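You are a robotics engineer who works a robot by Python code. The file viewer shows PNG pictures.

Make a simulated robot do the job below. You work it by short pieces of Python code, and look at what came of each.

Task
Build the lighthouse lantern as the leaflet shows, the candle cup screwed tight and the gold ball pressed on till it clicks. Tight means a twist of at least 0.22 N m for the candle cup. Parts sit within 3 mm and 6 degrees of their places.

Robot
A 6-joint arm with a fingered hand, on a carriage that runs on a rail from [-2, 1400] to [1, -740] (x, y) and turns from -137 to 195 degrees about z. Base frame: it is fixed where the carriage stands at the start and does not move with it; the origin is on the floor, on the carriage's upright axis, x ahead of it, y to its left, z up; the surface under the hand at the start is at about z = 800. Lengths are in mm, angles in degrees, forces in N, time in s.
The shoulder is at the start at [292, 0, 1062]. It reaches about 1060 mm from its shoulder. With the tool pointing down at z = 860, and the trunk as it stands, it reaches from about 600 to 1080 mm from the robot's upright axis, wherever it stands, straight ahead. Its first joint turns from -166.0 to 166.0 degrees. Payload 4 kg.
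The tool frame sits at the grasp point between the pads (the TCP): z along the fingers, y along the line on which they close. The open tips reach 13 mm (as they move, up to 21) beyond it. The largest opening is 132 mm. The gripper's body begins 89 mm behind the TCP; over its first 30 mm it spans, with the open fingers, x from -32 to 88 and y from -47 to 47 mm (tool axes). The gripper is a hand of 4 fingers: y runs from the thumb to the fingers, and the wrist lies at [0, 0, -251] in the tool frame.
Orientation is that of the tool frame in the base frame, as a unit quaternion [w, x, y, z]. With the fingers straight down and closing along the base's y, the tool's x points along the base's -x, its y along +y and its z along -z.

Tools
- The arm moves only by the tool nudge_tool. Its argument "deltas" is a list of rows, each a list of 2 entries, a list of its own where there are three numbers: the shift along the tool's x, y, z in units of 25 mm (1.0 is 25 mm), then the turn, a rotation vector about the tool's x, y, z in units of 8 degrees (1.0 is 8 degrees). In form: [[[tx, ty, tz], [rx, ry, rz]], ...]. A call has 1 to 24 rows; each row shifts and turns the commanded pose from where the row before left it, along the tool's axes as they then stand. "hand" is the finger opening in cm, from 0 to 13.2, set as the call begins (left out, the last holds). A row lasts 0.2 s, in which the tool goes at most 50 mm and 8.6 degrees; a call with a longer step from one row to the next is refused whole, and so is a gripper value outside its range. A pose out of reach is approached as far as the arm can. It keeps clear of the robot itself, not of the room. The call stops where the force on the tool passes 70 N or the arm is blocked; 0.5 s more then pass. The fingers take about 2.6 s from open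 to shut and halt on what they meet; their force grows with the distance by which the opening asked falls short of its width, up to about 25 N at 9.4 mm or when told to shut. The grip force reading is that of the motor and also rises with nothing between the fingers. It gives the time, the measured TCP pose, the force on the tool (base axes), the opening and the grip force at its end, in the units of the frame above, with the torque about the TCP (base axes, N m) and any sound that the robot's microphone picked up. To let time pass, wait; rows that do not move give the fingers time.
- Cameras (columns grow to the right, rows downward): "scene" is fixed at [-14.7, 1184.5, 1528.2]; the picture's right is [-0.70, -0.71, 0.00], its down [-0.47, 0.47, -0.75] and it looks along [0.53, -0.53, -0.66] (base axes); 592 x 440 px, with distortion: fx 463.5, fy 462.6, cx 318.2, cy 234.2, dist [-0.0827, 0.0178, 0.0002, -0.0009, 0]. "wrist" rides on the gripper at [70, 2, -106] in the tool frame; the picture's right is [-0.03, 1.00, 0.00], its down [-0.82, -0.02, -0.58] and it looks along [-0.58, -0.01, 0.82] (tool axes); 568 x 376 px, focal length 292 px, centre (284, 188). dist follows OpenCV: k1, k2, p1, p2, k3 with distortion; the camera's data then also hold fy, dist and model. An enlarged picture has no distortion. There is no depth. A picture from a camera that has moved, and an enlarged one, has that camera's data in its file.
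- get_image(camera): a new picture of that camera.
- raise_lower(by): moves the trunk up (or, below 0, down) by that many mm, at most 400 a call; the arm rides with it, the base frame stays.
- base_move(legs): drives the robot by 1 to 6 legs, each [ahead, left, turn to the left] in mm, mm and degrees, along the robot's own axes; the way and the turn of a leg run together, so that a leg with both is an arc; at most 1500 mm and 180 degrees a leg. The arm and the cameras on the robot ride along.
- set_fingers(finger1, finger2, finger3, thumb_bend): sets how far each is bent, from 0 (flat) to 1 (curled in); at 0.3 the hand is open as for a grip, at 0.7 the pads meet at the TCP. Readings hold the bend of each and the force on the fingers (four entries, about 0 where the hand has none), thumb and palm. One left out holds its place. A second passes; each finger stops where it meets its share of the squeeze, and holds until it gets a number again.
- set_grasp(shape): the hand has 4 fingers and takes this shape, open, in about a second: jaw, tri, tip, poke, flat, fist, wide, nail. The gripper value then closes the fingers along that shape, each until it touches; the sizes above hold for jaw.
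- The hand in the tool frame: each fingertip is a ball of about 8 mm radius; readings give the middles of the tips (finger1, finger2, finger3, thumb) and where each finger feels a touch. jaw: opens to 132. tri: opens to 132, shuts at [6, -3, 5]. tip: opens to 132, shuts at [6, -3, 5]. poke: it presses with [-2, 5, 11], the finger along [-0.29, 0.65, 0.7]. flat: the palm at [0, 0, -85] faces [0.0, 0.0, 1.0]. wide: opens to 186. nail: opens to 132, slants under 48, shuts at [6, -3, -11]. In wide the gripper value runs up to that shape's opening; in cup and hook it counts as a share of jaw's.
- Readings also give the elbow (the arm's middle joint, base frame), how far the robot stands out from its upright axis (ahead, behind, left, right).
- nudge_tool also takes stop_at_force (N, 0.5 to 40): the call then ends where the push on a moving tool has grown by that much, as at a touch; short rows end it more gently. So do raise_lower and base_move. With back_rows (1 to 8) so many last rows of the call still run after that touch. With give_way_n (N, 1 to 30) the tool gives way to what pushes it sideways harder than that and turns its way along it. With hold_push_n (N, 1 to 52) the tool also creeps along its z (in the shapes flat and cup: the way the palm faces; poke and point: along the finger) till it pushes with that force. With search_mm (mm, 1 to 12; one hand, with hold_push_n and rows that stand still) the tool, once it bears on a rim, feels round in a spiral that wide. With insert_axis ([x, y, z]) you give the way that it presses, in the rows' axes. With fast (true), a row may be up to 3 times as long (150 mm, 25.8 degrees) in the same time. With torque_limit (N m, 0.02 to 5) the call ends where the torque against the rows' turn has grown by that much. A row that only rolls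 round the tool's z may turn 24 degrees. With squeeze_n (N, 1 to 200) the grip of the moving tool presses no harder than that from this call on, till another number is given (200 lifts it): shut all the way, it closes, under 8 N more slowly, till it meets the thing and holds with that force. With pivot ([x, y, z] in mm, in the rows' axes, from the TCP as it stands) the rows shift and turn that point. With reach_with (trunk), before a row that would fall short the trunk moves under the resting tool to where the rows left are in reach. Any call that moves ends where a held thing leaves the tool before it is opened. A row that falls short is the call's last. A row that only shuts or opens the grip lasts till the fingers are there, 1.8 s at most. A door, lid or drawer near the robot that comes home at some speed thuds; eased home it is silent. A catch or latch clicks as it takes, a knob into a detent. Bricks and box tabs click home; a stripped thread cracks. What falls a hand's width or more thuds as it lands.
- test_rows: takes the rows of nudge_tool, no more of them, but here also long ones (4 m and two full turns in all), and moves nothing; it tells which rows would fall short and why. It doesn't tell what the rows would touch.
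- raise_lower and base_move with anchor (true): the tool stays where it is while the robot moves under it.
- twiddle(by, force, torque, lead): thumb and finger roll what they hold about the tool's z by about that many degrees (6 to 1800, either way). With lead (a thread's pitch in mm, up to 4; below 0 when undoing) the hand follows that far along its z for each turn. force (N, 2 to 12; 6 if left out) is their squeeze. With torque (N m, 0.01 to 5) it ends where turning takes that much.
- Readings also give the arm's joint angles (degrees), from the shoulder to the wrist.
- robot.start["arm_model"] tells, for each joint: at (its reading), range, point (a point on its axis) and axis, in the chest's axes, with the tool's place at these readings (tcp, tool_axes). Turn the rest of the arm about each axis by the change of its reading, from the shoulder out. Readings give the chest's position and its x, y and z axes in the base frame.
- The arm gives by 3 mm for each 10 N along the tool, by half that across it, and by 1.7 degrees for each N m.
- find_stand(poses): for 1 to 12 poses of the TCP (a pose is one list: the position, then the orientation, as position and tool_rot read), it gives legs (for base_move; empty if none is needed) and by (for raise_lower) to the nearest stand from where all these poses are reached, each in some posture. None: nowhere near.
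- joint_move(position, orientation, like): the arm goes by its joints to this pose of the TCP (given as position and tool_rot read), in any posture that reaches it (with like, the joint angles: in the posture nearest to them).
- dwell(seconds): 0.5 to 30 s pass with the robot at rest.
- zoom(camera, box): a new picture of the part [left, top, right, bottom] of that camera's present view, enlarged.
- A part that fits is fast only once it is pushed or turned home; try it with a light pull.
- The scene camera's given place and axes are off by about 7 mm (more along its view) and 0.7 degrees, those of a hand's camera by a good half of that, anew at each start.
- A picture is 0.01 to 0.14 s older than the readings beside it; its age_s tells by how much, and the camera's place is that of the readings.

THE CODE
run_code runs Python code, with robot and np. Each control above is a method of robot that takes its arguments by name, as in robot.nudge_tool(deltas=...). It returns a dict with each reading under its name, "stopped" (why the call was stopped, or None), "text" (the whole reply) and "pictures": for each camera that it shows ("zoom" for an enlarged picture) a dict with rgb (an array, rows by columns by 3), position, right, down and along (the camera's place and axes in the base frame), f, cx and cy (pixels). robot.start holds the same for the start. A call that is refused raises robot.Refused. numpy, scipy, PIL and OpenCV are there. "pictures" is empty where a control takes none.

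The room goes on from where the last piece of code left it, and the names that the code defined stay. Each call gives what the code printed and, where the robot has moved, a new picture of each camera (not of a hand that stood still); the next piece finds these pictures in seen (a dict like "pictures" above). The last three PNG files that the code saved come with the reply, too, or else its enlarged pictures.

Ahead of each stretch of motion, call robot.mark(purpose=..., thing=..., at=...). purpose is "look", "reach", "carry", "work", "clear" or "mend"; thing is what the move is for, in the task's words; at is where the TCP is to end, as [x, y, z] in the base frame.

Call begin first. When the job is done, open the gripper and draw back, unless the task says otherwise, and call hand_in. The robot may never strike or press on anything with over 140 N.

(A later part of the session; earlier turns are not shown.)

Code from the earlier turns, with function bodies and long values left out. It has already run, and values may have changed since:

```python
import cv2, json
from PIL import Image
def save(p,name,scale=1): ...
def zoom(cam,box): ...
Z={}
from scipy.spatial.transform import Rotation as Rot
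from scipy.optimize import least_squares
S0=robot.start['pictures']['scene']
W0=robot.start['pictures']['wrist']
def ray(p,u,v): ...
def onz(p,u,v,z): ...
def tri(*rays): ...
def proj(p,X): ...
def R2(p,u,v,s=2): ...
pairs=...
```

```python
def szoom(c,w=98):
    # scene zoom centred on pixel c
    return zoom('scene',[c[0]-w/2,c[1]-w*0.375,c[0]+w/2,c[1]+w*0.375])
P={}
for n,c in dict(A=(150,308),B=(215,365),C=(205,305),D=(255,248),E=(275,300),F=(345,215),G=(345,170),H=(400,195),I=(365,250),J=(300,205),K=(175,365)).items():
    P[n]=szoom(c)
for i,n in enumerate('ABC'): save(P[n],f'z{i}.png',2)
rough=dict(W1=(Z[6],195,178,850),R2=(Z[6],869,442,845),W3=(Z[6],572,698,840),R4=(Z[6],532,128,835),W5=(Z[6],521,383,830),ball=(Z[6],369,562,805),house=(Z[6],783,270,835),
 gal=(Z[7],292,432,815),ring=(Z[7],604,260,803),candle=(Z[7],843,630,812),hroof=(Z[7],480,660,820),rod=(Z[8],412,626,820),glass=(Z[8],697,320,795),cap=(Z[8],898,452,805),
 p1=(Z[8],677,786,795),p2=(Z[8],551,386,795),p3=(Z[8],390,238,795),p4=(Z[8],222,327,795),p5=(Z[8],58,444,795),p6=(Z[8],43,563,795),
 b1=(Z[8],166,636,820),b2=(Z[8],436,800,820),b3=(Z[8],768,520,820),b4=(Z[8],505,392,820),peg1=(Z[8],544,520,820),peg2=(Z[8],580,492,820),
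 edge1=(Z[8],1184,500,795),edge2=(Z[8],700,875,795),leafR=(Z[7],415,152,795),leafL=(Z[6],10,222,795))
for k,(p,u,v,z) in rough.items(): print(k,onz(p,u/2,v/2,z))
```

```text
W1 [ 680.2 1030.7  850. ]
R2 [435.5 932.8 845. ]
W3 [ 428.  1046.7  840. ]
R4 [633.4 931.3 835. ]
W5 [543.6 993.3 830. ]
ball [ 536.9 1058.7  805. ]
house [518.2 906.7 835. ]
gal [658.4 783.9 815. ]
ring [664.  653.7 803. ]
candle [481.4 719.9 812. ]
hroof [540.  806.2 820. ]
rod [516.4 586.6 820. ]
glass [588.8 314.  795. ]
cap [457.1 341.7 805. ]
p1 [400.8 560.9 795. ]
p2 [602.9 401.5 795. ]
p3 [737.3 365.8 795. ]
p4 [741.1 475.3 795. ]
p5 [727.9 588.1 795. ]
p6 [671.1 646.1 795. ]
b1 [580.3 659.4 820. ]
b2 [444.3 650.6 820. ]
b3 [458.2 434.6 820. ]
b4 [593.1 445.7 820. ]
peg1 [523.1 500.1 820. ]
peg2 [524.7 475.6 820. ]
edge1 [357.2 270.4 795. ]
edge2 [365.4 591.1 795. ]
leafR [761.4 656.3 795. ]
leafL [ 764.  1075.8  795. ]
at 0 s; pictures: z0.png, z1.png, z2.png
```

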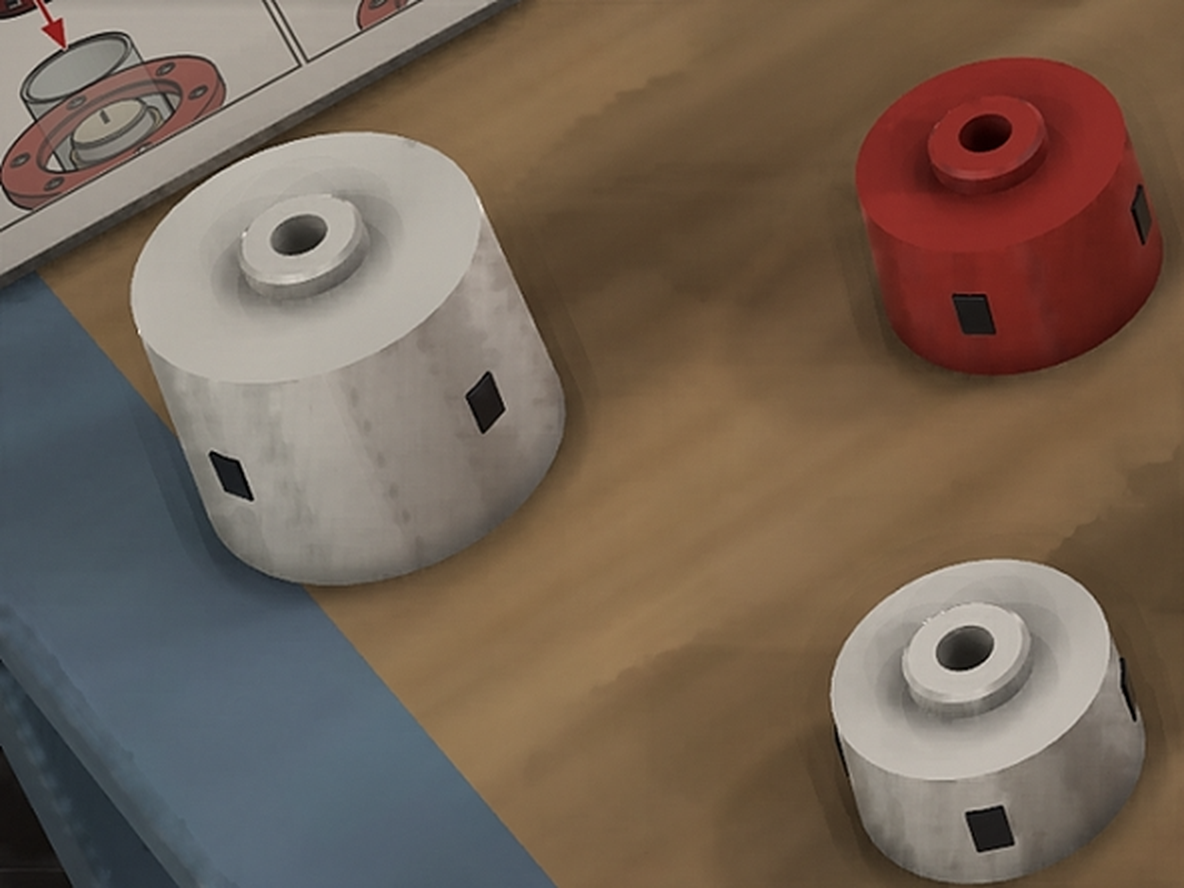

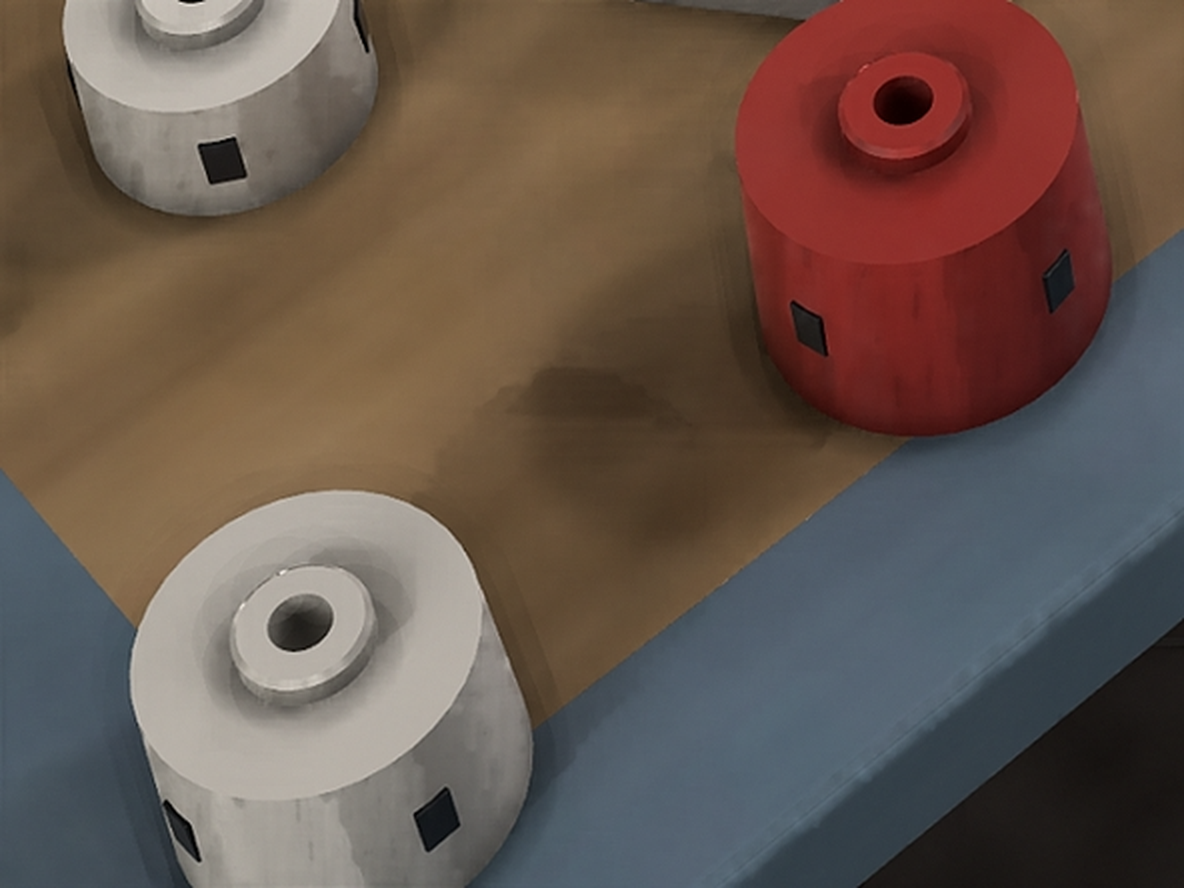

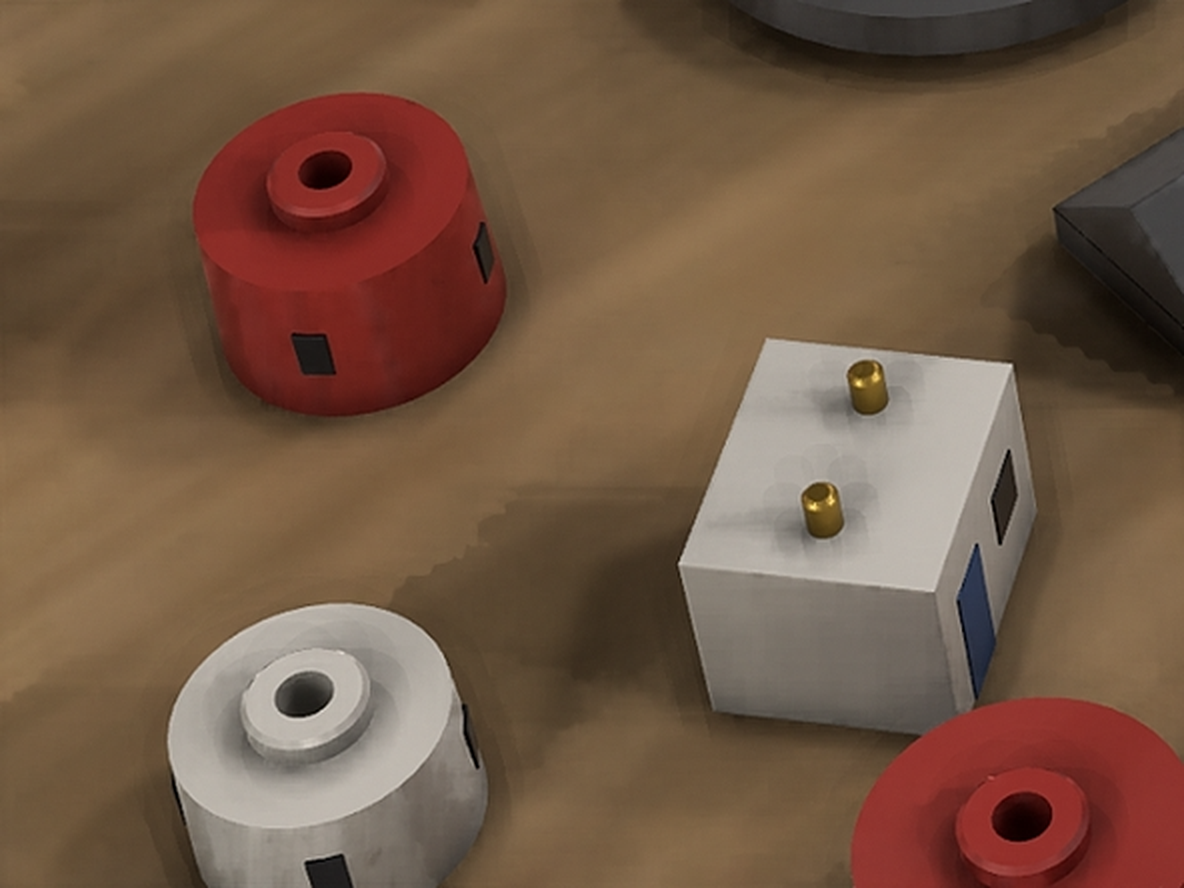

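```python
for i,n in enumerate('DEF'): save(P[n],f'z{i}.png',2)
```

```text
at 0 s; pictures: z0.png, z1.png, z2.png
```

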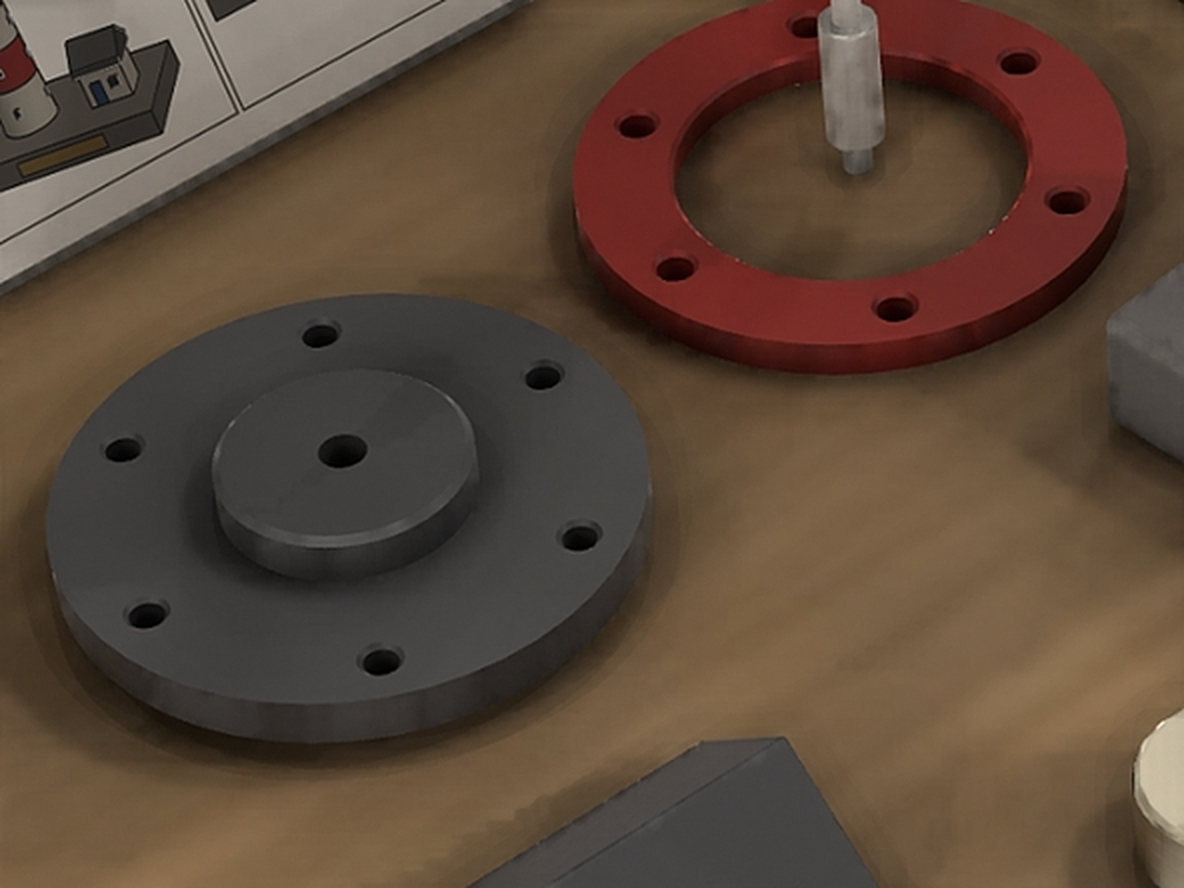

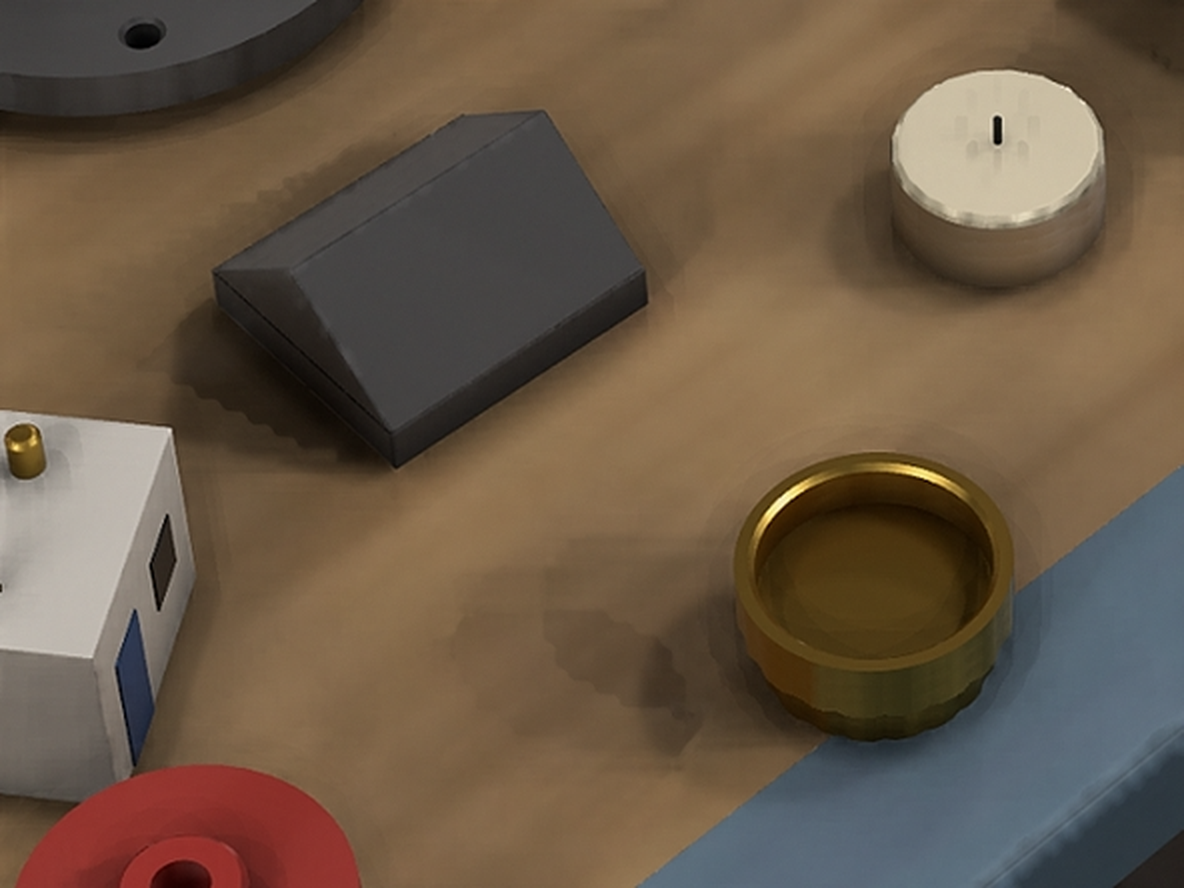

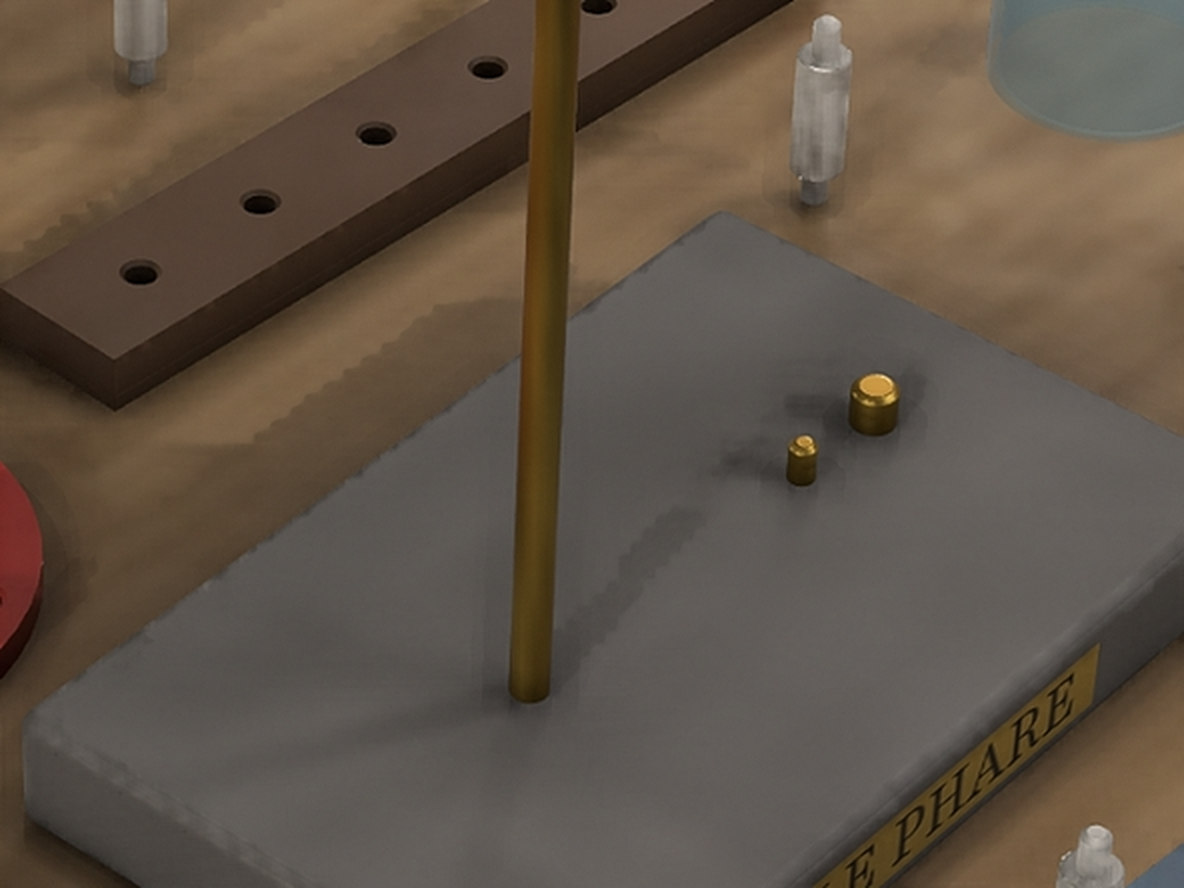

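```python
for i,n in enumerate('GHI'): save(P[n],f'z{i}.png',2)
```

```text
at 0 s; pictures: z0.png, z1.png, z2.png
```

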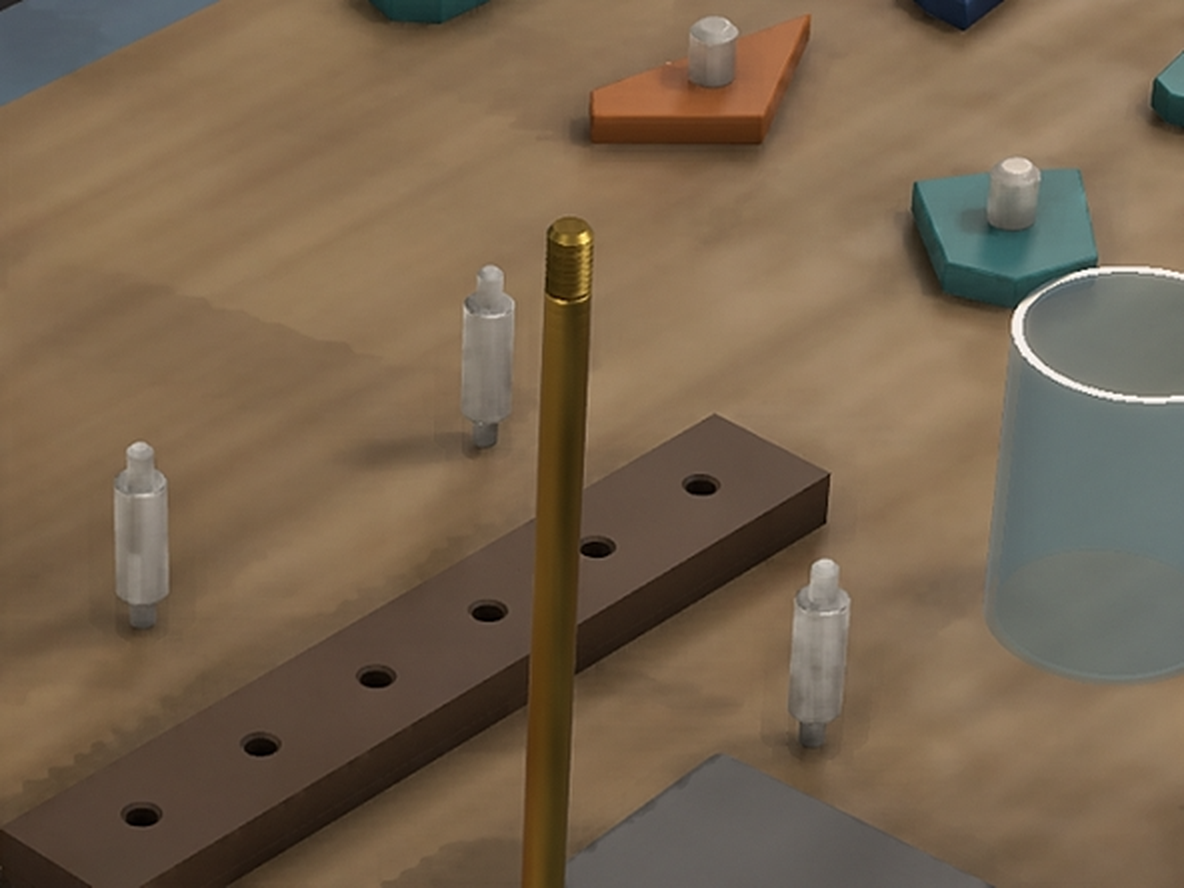

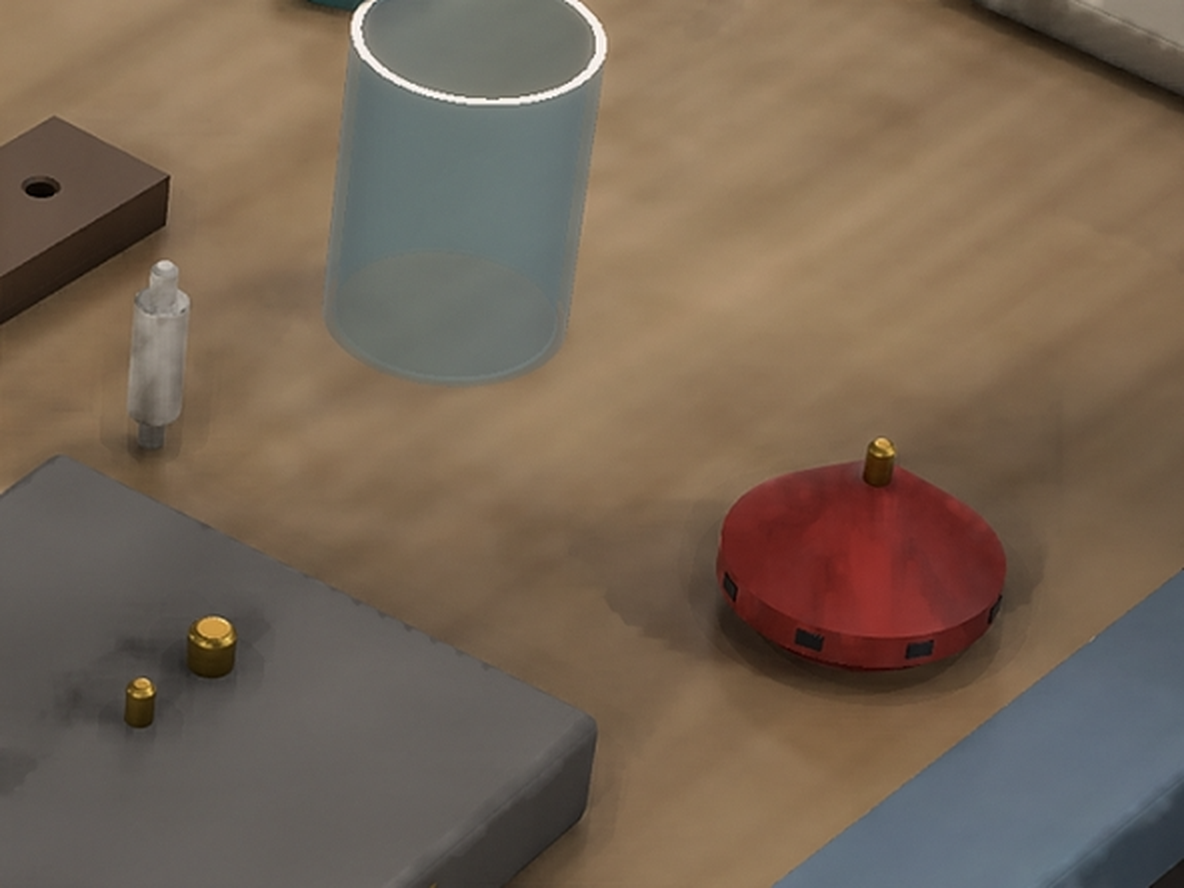

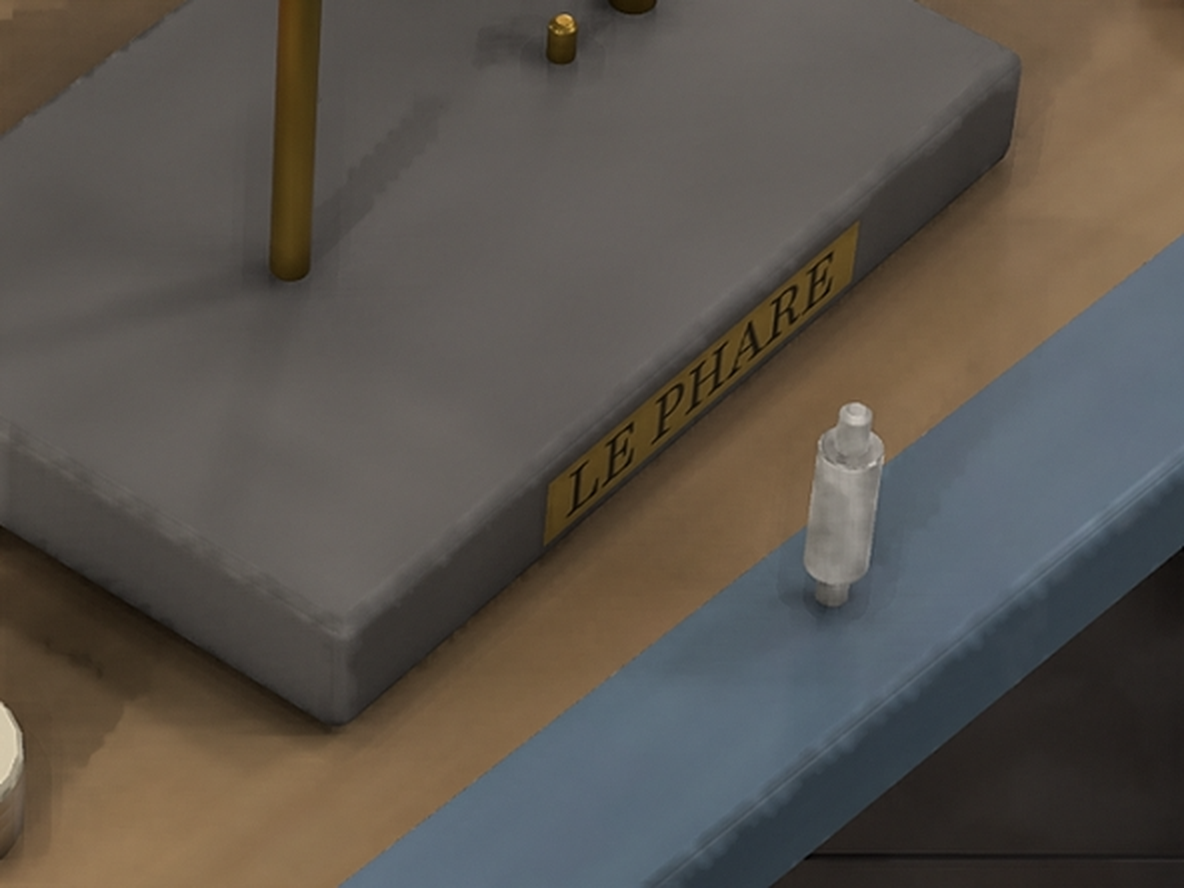

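```python
P['K']=szoom((180,375))
for i,n in enumerate('JK'): save(P[n],f'z{i}.png',2)
# rectify the last two panels
q=zoom('scene',[180,175,255,240]); P['leaf']=q
save(q,'z2.png',2)
```

```text
at 0 s; pictures: z0.png, z1.png, z2.png
```

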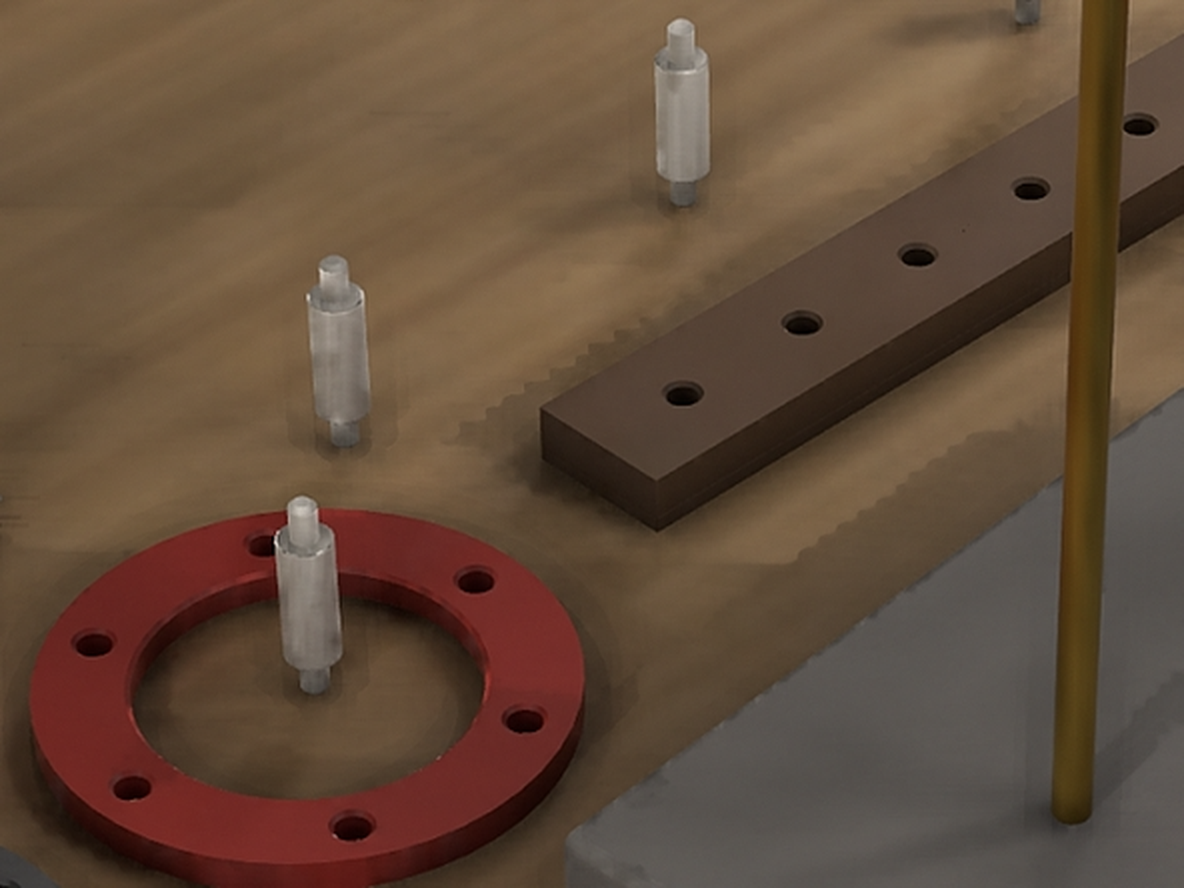

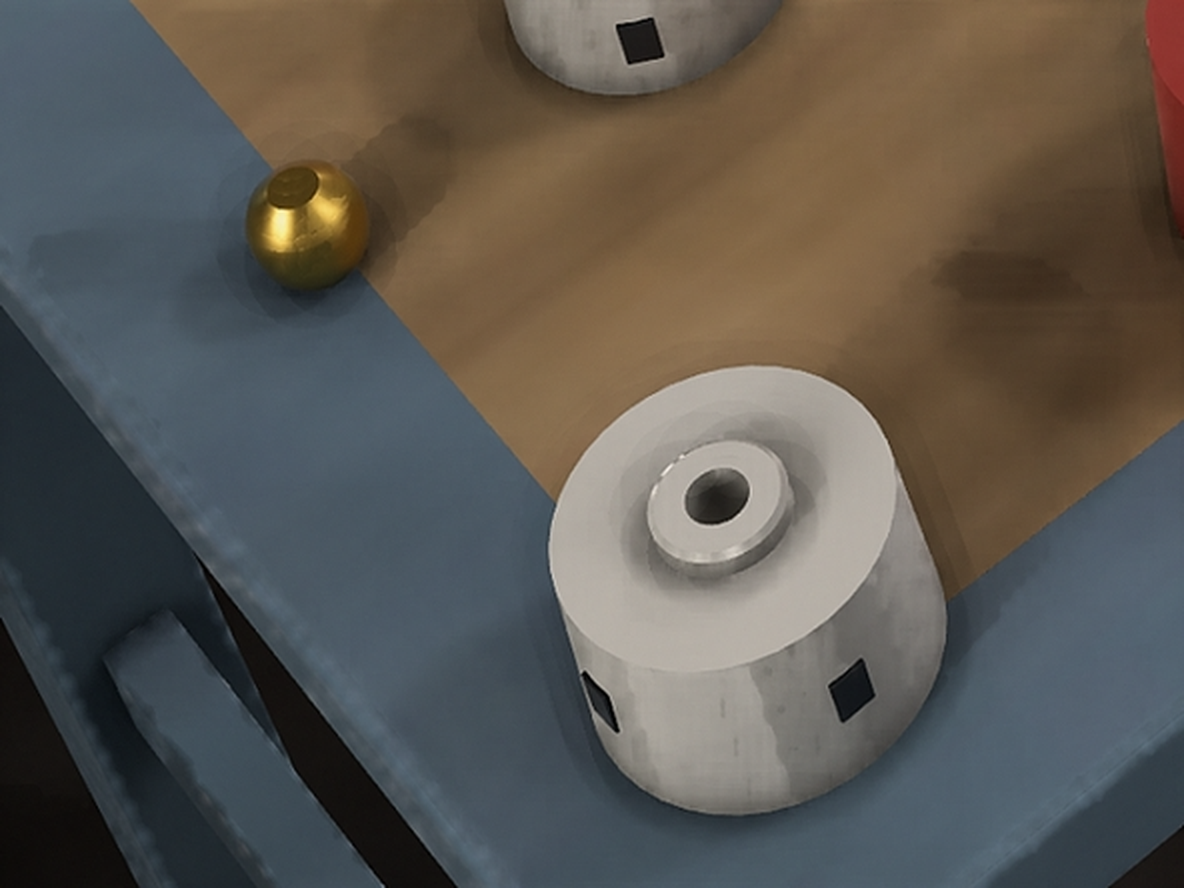

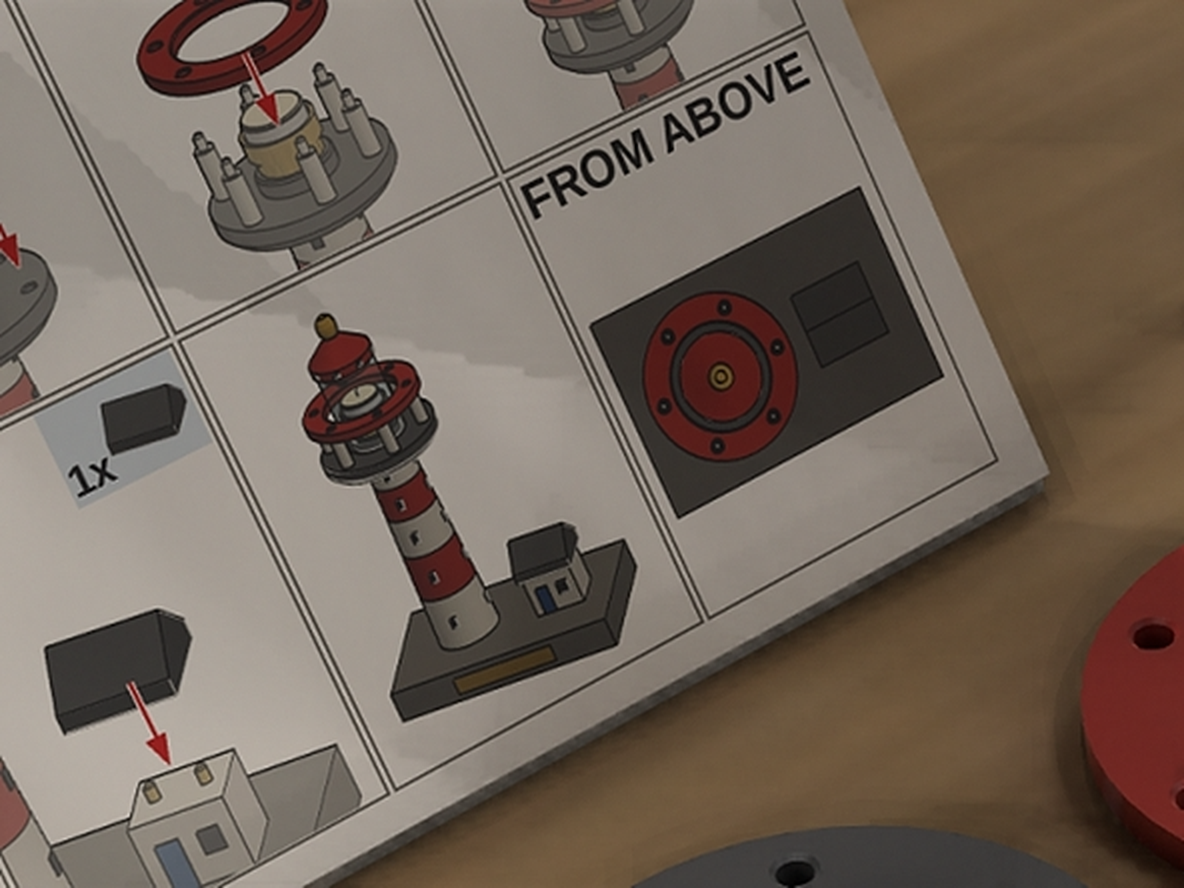

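```python
save(zoom('scene',[400,0,592,260]),'z0.png',2)
AM=robot.start['arm_model']
JI=[0,1,3,4,5,6]
q_at=np.array(AM['at'])[JI]; JP=np.array(AM['point'])[JI]; JA=np.array(AM['axis'])[JI]; JR=np.array(AM['range'])[JI]
JA=JA/np.linalg.norm(JA,axis=1)[:,None]
def fk(q,full=False):
    R=np.eye(3);t=np.zeros(3);pts=[]
    for i in range(6):
        pts.append(R@JP[i]+t)
        Ri=Rot.from_rotvec(JA[i]*np.radians(q[i]-q_at[i])).as_matrix()
        t=t+R@(JP[i]-Ri@JP[i]);R=R@Ri
    p=R@np.array(AM['tcp'])+t; Rt=R@np.array(AM['tool_axes']).T
    return (p,Rt,pts) if full else (p,Rt)
def Rz(a): return Rot.from_euler('z',a,degrees=True).as_matrix()
def Ry(a): return Rot.from_euler('y',a,degrees=True).as_matrix()
def Rx(a): return Rot.from_euler('x',a,degrees=True).as_matrix()
R0=np.diag([-1.,1,-1])
def ori(az,tilt=0,roll=0):
    # az: way the hand camera looks; tilt>0: wrist leans back to the camera's side
    return Rz(az)@Rx(roll)@Ry(-tilt)@R0
def ik(p,R,chest,head,q0=None):
    pc=Rz(-head)@(np.array(p,float)-chest); Rc=Rz(-head)@R
    if q0 is None:
        w=pc+Rc@np.array([0,0,-251.]); a=-np.degrees(np.arctan2(w[1],w[0]))
        xa=np.degrees(np.arctan2(-Rc[1,0],-Rc[0,0]))
        q0=np.array([a,15,100,0,65,np.clip(-90-a-xa,-170,170)])
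    def f(q):
        a,b=fk(q); return np.r_[a-pc,200*Rot.from_matrix(b@Rc.T).as_rotvec()]
    s=least_squares(f,np.clip(q0,JR[:,0]+.1,JR[:,1]-.1),bounds=(JR[:,0],JR[:,1]))
    return s.x,np.linalg.norm(s.fun)
print(ori(0,30))
print(fk(q_at+[0,0,0,0,0,30]))
T=dict(W1=((680,1031,825),45,28),W3=((428,1047,820),60,28),R2=((435,933,820),60,28),rodlo=((516,587,850),45,28),rodhi=((516,587,1080),45,28),gal=((658,784,805),45,0),cup=((420,790,808),45,0),top=((516,587,1180),45,0),
 p1=((401,561,830),45,0),p3=((737,366,830),0,0),glass=((589,314,855),0,0),cap=((457,342,808),0,0),ball=((537,1059,808),45,0),house=((524,488,850),90,20))
for y,h,dz in [(200,55,0),(250,65,0),(200,75,0),(300,50,0)]:
    chest=np.array([292.5*np.cos(np.radians(h)),y+292.5*np.sin(np.radians(h)),1062+dz]); print('stand',y,h,chest)
    for k,(p,az,t) in T.items():
        q,e=ik(p,ori(az,t),chest,h); print('  ',k,q,round(e,1))
```

```text
[[-0.9  0.   0.5]
 [ 0.   1.   0. ]
 [-0.5  0.  -0.9]]
(array([375.2, 338.9,  24.9]), array([[-0.9,  0.5,  0. ],
       [ 0.5,  0.9,  0. ],
       [ 0. ,  0. , -1. ]]))
stand 200 55 [ 167.8  439.6 1062. ]
   W1 [  5.2  53.9  80.   -7.3  18.2 -78.8] 0.0
   W3 [-13.3  42.9 106.5 -54.    4.8 -28.8] 0.0
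   R2 [ -7.   35.7 124.8   6.3  -8.5 -94.4] 0.0
   rodlo [  35.5   17.7  144.2   58.7    6.8 -172. ] 47.2
   rodhi [  41.4  -13.4  138.2   26.3   33.6 -140.7] 0.0
   gal [ 19.9  46.3  95.3   0.   38.4 -99.9] 0.0
   cup [  0.7  32.6 126.8   0.   20.5 -80.7] 0.0
   top [  32.1   -4.8  109.5   -0.    75.3 -112.1] 0.0
   p1 [  27.5   21.6  147.     0.    17.6 -107.5] 27.5
   p3 [ 62.4  41.5 100.5   0.   38.  -97.4] 0.0
   glass [  71.6   27.2  125.1   -0.    27.7 -106.6] 0.0
   cap [  73.6   25.6  147.     0.     7.7 -108.7] 1.4
   ball [ -4.2  60.2  64.1  -0.   55.7 -75.8] 0.0
   house [  46.8   20.8  139.4    5.5   18.2 -172. ] 66.2
stand 250 65 [ 123.6  515.1 1062. ]
   W1 [ 22.6  51.3  85.9   4.7  14.9 -96.8] 0.0
   W3 [  4.7  39.2 115.7   2.5  -2.9 -92.3] 0.0
   R2 [ 13.6  33.4 131.4 -18.1 -13.1 -80. ] 0.0
   rodlo [  59.4   20.2  139.4   46.3   12.  -172. ] 49.7
   rodhi [  67.1   -8.1  133.6   32.8   39.4 -160. ] 0.0
   gal [  38.3   46.2   95.5    0.    38.3 -108.3] 0.0
   cup [ 22.2  30.9 131.5  -0.   17.7 -92.2] 0.0
   top [  54.6   -2.   106.6   -0.    75.4 -124.6] 0.0
   p1 [  55.6   21.5  147.     0.    15.1 -125.6] 16.1
   p3 [  78.7   47.2   88.1   -0.    44.7 -103.7] 0.0
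   glass [  88.4   32.9  113.2    0.    33.9 -113.4] 0.0
   cap [  92.4   29.1  136.2   -0.    14.7 -117.4] 0.0
   ball [ 12.2  55.1  75.2  -0.   49.7 -82.2] 0.0
   house [  66.5   24.3  133.3   -3.    20.5 -172. ] 78.1
stand 200 75 [  75.7  482.5 1062. ]
   W1 [ 33.2  58.   71.    3.9  23.1 -96.4] 0.0
   W3 [  17.4   43.2  105.8   20.4    3.2 -112.5] 0.0
   R2 [ 25.8  36.8 121.9 -38.9  -8.  -60.9] 0.0
   rodlo [  66.6   24.5  132.6   49.2   12.9 -172. ] 39.9
   rodhi [  71.6   -1.7  127.    31.1   37.1 -153.8] 0.0
   gal [  47.6   52.1   82.3    0.    45.6 -107.6] 0.0
   cup [ 33.2  34.7 121.7  -0.   23.6 -93.2] 0.0
   top [  61.7    5.1   98.5    0.    76.4 -121.7] 0.0
   p1 [  61.4   23.2  142.7   -0.    14.2 -121.4] 0.0
   p3 [  85.    51.8   78.3    0.    49.9 -100. ] 0.0
   glass [  93.2   35.9  106.9   -0.    37.2 -108.2] 0.0
   cap [  95.2   31.   131.1   -0.    17.9 -110.2] 0.0
   ball [ 23.7  62.9  58.2   0.   58.9 -83.7] 0.0
   house [  73.2   28.   124.7    1.6   26.  -172. ] 73.0
stand 300 50 [ 188.   524.1 1062. ]
   W1 [  4.   46.2  97.6  -3.4   8.3 -85.8] 0.0
   W3 [ -16.7   36.6  122.3   25.2   -7.4 -109.1] 0.0
   R2 [ -8.5  31.  138.6  -2.3 -17.7 -89.1] 0.0
   rodlo [  44.4   15.4  147.    45.8   11.3 -172. ] 58.9
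   rodhi [  54.8  -17.5  141.4   32.5   41.9 -161.6] 0.0
   gal [  21.1   40.8  107.9   -0.    31.3 -106.1] 0.0
   cup [  1.1  27.9 139.8  -0.   12.3 -86.1] 0.0
   top [  39.1  -10.8  115.2   -0.    75.6 -124.1] 0.0
   p1 [  40.2   22.3  147.     0.    23.3 -125.2] 57.0
   p3 [  66.1   41.3  101.1   -0.    37.7 -106.1] 0.0
   glass [  77.6   28.3  122.9   -0.    28.8 -117.6] 0.0
   cap [  84.1   26.4  144.3    0.     9.3 -124.1] 0.0
   ball [ -6.9  50.   86.4   0.   43.6 -78.1] 0.0
   house [  53.2   19.9  144.3   -6.7   13.2 -172. ] 78.5
at 0 s; pictures: z0.png
```

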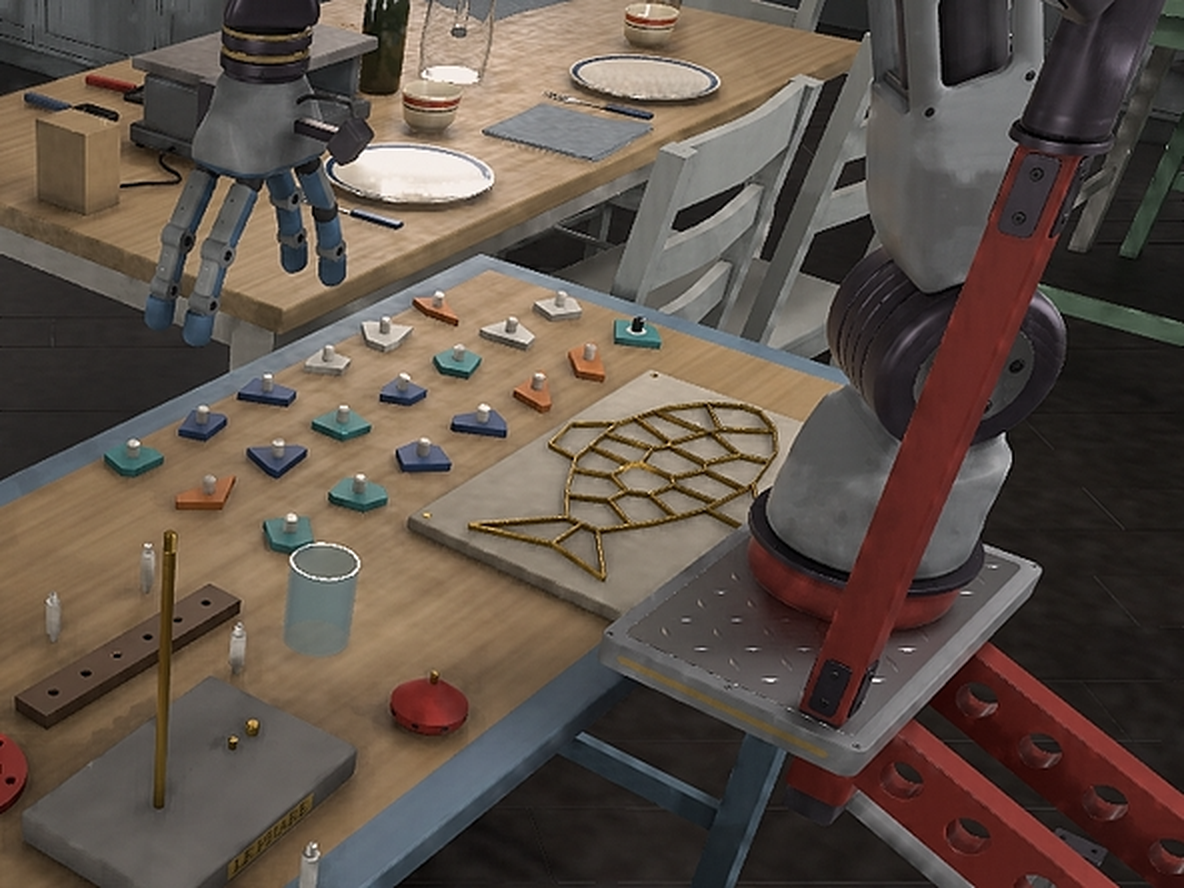

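```python
from scipy import ndimage as ndi
G={'zt':792.0}
for k in ['srx','sry','srz','stx','sty','stz','wrx','wry','wrz','wtx','wty','wtz']: G[k]=0.0
def is_scene(p): return abs(p['position'][2]-1528.2)<0.2 and abs(p['position'][1]-1184.5)<0.2
def cam(p,g=None):
    g=g or G; c='s' if is_scene(p) else 'w'
    Rm=np.array([p['right'],p['down'],p['along']],float).T
    U,_,Vt=np.linalg.svd(Rm); Rm=U@Vt
    pos=np.array(p['position'],float)+Rm@np.array([g[c+'tx'],g[c+'ty'],g[c+'tz']])
    Rm=Rm@Rot.from_rotvec(np.radians([g[c+'rx'],g[c+'ry'],g[c+'rz']])).as_matrix()
    q=dict(p); q.update(position=pos,right=Rm[:,0],down=Rm[:,1],along=Rm[:,2]); return q
def circ(x,y,z,r,ph): 
    ph=np.radians(ph); return np.stack([x+r*np.cos(ph),y+r*np.sin(ph),z+0*ph],-1)
def camaz(p,x,y): return np.degrees(np.arctan2(p['position'][1]-y,p['position'][0]-x))
def smooth(p,s):
    key='sm%.1f'%s
    if key not in p: p[key]=np.stack([ndi.gaussian_filter(np.sqrt(p['rgb'][...,c].astype(float)*255),s) for c in range(3)],-1)
    return p[key]
def edges(p,uv,n,w,s=0.8):
    im=smooth(p,s); t=np.arange(-w-1,w+1.01,0.25)
    pts=uv[:,None,:]+t[None,:,None]*n[:,None,:]
    v=np.stack([ndi.map_coordinates(im[...,c],[pts[...,1]-.5,pts[...,0]-.5],order=1,mode='nearest') for c in range(3)],-1)
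    gm=np.linalg.norm(v[:,8:]-v[:,:-8],axis=-1); tt=t[4:-4]
    sc=gm*np.exp(-0.5*(tt/(w*1.0))**2)[None]
    i=sc.argmax(1); ok=(i>0)&(i<len(tt)-1)
    off=np.zeros(len(uv))
    for a in range(len(uv)):
        lo=max(0,i[a]-3);hi=min(len(tt),i[a]+4); ww=np.clip(gm[a,lo:hi]-0.8*gm[a,i[a]],0,None)+1e-9; off[a]=(ww*tt[lo:hi]).sum()/ww.sum()
    H,W=im.shape[:2]; ok&=(uv[:,0]>3)&(uv[:,0]<W-3)&(uv[:,1]>3)&(uv[:,1]<H-3)&(gm[np.arange(len(i)),i]>6)
    return uv+off[:,None]*n,ok
class Curve:
    # fn(g,cam,t)->3D points ; t samples
    def __init__(s,p,fn,t,wt=1.0,mask=None): s.p=p;s.fn=fn;s.t=np.array(t,float);s.wt=wt;s.mask=mask;s.e=None
    def snap(s,w,g=None):
        g=g or G;c=cam(s.p,g);uv=proj(c,s.fn(g,c,s.t));d=proj(c,s.fn(g,c,s.t+0.01))-uv;d/=np.linalg.norm(d,axis=1)[:,None]+1e-12
        s.n=np.stack([d[:,1],-d[:,0]],-1);s.e,s.ok=edges(s.p,uv,s.n,w)
        if s.mask is not None: s.ok&=s.mask(uv)
    def res(s,g,c):
        return (((proj(c,s.fn(g,c,s.t))-s.e)*s.n).sum(1)*s.ok)*s.wt
class Pt:
    def __init__(s,p,fn,uv,wt=1.0,sc=2): s.p=p;s.fn=fn;s.uv=np.array(uv,float)/sc;s.wt=wt
    def snap(s,w,g=None): pass
    def res(s,g,c): return ((proj(c,s.fn(g))-s.uv)*s.wt).ravel()
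def solve(obs,keys,prior=None,fs=0.7,show=False):
    prior=prior or {}
    pics={id(o.p):o.p for o in obs}
    def f(x):
        g=dict(G);g.update(zip(keys,x)); cs={k:cam(p,g) for k,p in pics.items()}
        return np.concatenate([o.res(g,cs[id(o.p)]) for o in obs]+[np.array([(g[k]-m)/sd for k,(m,sd) in prior.items()])])
    s=least_squares(f,[G[k] for k in keys],loss='soft_l1',f_scale=fs,x_scale=1.0,diff_step=None)
    G.update(zip(keys,map(float,s.x)))
    if show:
        try: sd=np.sqrt(np.diag(np.linalg.pinv(s.jac.T@s.jac)))*fs
        except Exception: sd=0*s.x
        print(' '.join(f'{k}={G[k]:.2f}({e:.2f})' for k,e in zip(keys,sd)),'| med res %.2f'%np.median(np.abs(s.fun[s.fun!=0])))
    return s
def fit(obs,keys,ws=(8,4,2.5,2),prior=None,show=True):
    for i,w in enumerate(ws):
        for o in obs:o.snap(w)
        s=solve(obs,keys,prior,show=show and i==len(ws)-1)
    return s
def overlay(p,obs,name,sc=2,crop=None):
    im=np.array(Image.fromarray(p['rgb']).resize((p['rgb'].shape[1]*sc,p['rgb'].shape[0]*sc),Image.LANCZOS)); c=cam(p)
    for o in obs:
        if o.p is not p: continue
        uv=proj(c,o.fn(G,c,o.t)) if isinstance(o,Curve) else np.atleast_2d(proj(c,o.fn(G)))
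        for j,a in enumerate(uv):
            col=(0,255,0) if not isinstance(o,Curve) or o.e is None or o.ok[j] else (0,120,255)
            if np.abs(a).max()<1e4: cv2.circle(im,(int(round(a[0]*sc-.5)),int(round(a[1]*sc-.5))),1 if isinstance(o,Curve) else 3,col,-1)
    if crop: im=im[crop[1]:crop[3],crop[0]:crop[2]]
    if name: Image.fromarray(im).save(name)
    return im
def ev(g,e):
    if isinstance(e,str): return eval(e,{'np':np},g)
    return e
def C(p,o,z,r,span=180,n=48,wt=1.0,mid=0,mask=None):
    # horizontal circle of object o at height expr z, radius expr r; span about the side facing the camera
    zc=compile(z,'','eval'); rc=compile(str(r),'','eval')
    a=camaz(p,G[o+'x'],G[o+'y'])+mid
    t=a+np.linspace(-span,span,n,endpoint=span<180)
    return Curve(p,lambda g,c,t:circ(g[o+'x'],g[o+'y'],eval(zc,{},g),eval(rc,{},g),t),t,wt,mask)
def Sil(p,o,z0,r0,z1,r1,side,n=12,wt=1.0,mask=None,t0=.1,t1=.9):
    cs=[compile(str(e),'','eval') for e in (z0,r0,z1,r1)]
    def fn(g,c,t):
        a0,b0,a1,b1=[eval(e,{},g) for e in cs]; x,y=g[o+'x'],g[o+'y']; cp=c['position']
        D=np.hypot(cp[0]-x,cp[1]-y); rc=b0+(b1-b0)*(cp[2]-a0)/(a1-a0)
        ph=np.arctan2(cp[1]-y,cp[0]-x)+side*np.arccos(np.clip(rc/D,-1,1))
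        r=b0+(b1-b0)*t
        return np.stack([x+r*np.cos(ph),y+r*np.sin(ph),a0+(a1-a0)*t],-1)
    return Curve(p,fn,np.linspace(t0,t1,n),wt,mask)
OBS={}
def drum_obs(p,o,**kw):
    return [C(p,o,f'zt+{o}h',o+'rt',**kw),C(p,o,'zt',o+'rb',span=70,n=24,**kw),C(p,o,f'zt+{o}h+boss','rhole',n=20,**kw)]+[Sil(p,o,'zt',o+'rb',f'zt+{o}h',o+'rt',s,**kw) for s in(-1,1)]
G.update(boss=4.,rhole=4.5)
P['R2']=szoom((241,345))
init=dict(W1=(P['A'],(298,235),(330,583),(265,382),52,29,32),R4=(P['A'],(985,133),(1005,374),(975,251),34,23,25),W5=(P['A'],(965,648),(985,884),(950,779),28,21,23),W3=(P['K'],(717,495),(740,815),(685,670),40,25,27),R2=(P['B'],(903,100),(925,435),(895,263),46,27,29))
for o,(p,hole,bot,top,h,rt,rb) in init.items():
    X=onz(p,hole[0]/2,hole[1]/2,G['zt']+h+4); G.update({o+'x':X[0],o+'y':X[1],o+'h':h,o+'rt':rt,o+'rb':rb})
    if o=='R2': p=P['R2']
    OBS[o]=drum_obs(p,o)
    fit(OBS[o],[o+k for k in('x','y','h','rt','rb')],ws=(10,6,3,2))
allo=sum(OBS.values(),[])
overlay(P['A'],allo,'z0.png');overlay(P['K'],allo,'z1.png');overlay(P['R2'],allo,'z2.png')
```

```text
W1x=682.96(0.13) W1y=1030.50(0.04) W1h=50.26(0.15) W1rt=28.07(0.04) W1rb=30.21(0.08) | med res 0.30
R4x=639.04(0.16) R4y=929.28(0.08) R4h=31.68(0.19) R4rt=23.19(0.04) R4rb=24.33(0.12) | med res 0.36
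W5x=548.94(0.15) W5y=991.22(0.07) W5h=26.49(0.21) W5rt=22.05(0.04) W5rb=23.14(0.11) | med res 0.33
W3x=431.32(0.12) W3y=1045.43(0.04) W3h=37.70(0.20) W3rt=24.68(0.03) W3rb=26.24(0.08) | med res 0.27
R2x=438.59(0.10) R2y=931.15(0.06) R2h=43.65(0.18) R2rt=26.25(0.04) R2rb=28.11(0.08) | med res 0.28
at 0 s; pictures: z0.png, z1.png, z2.png
```

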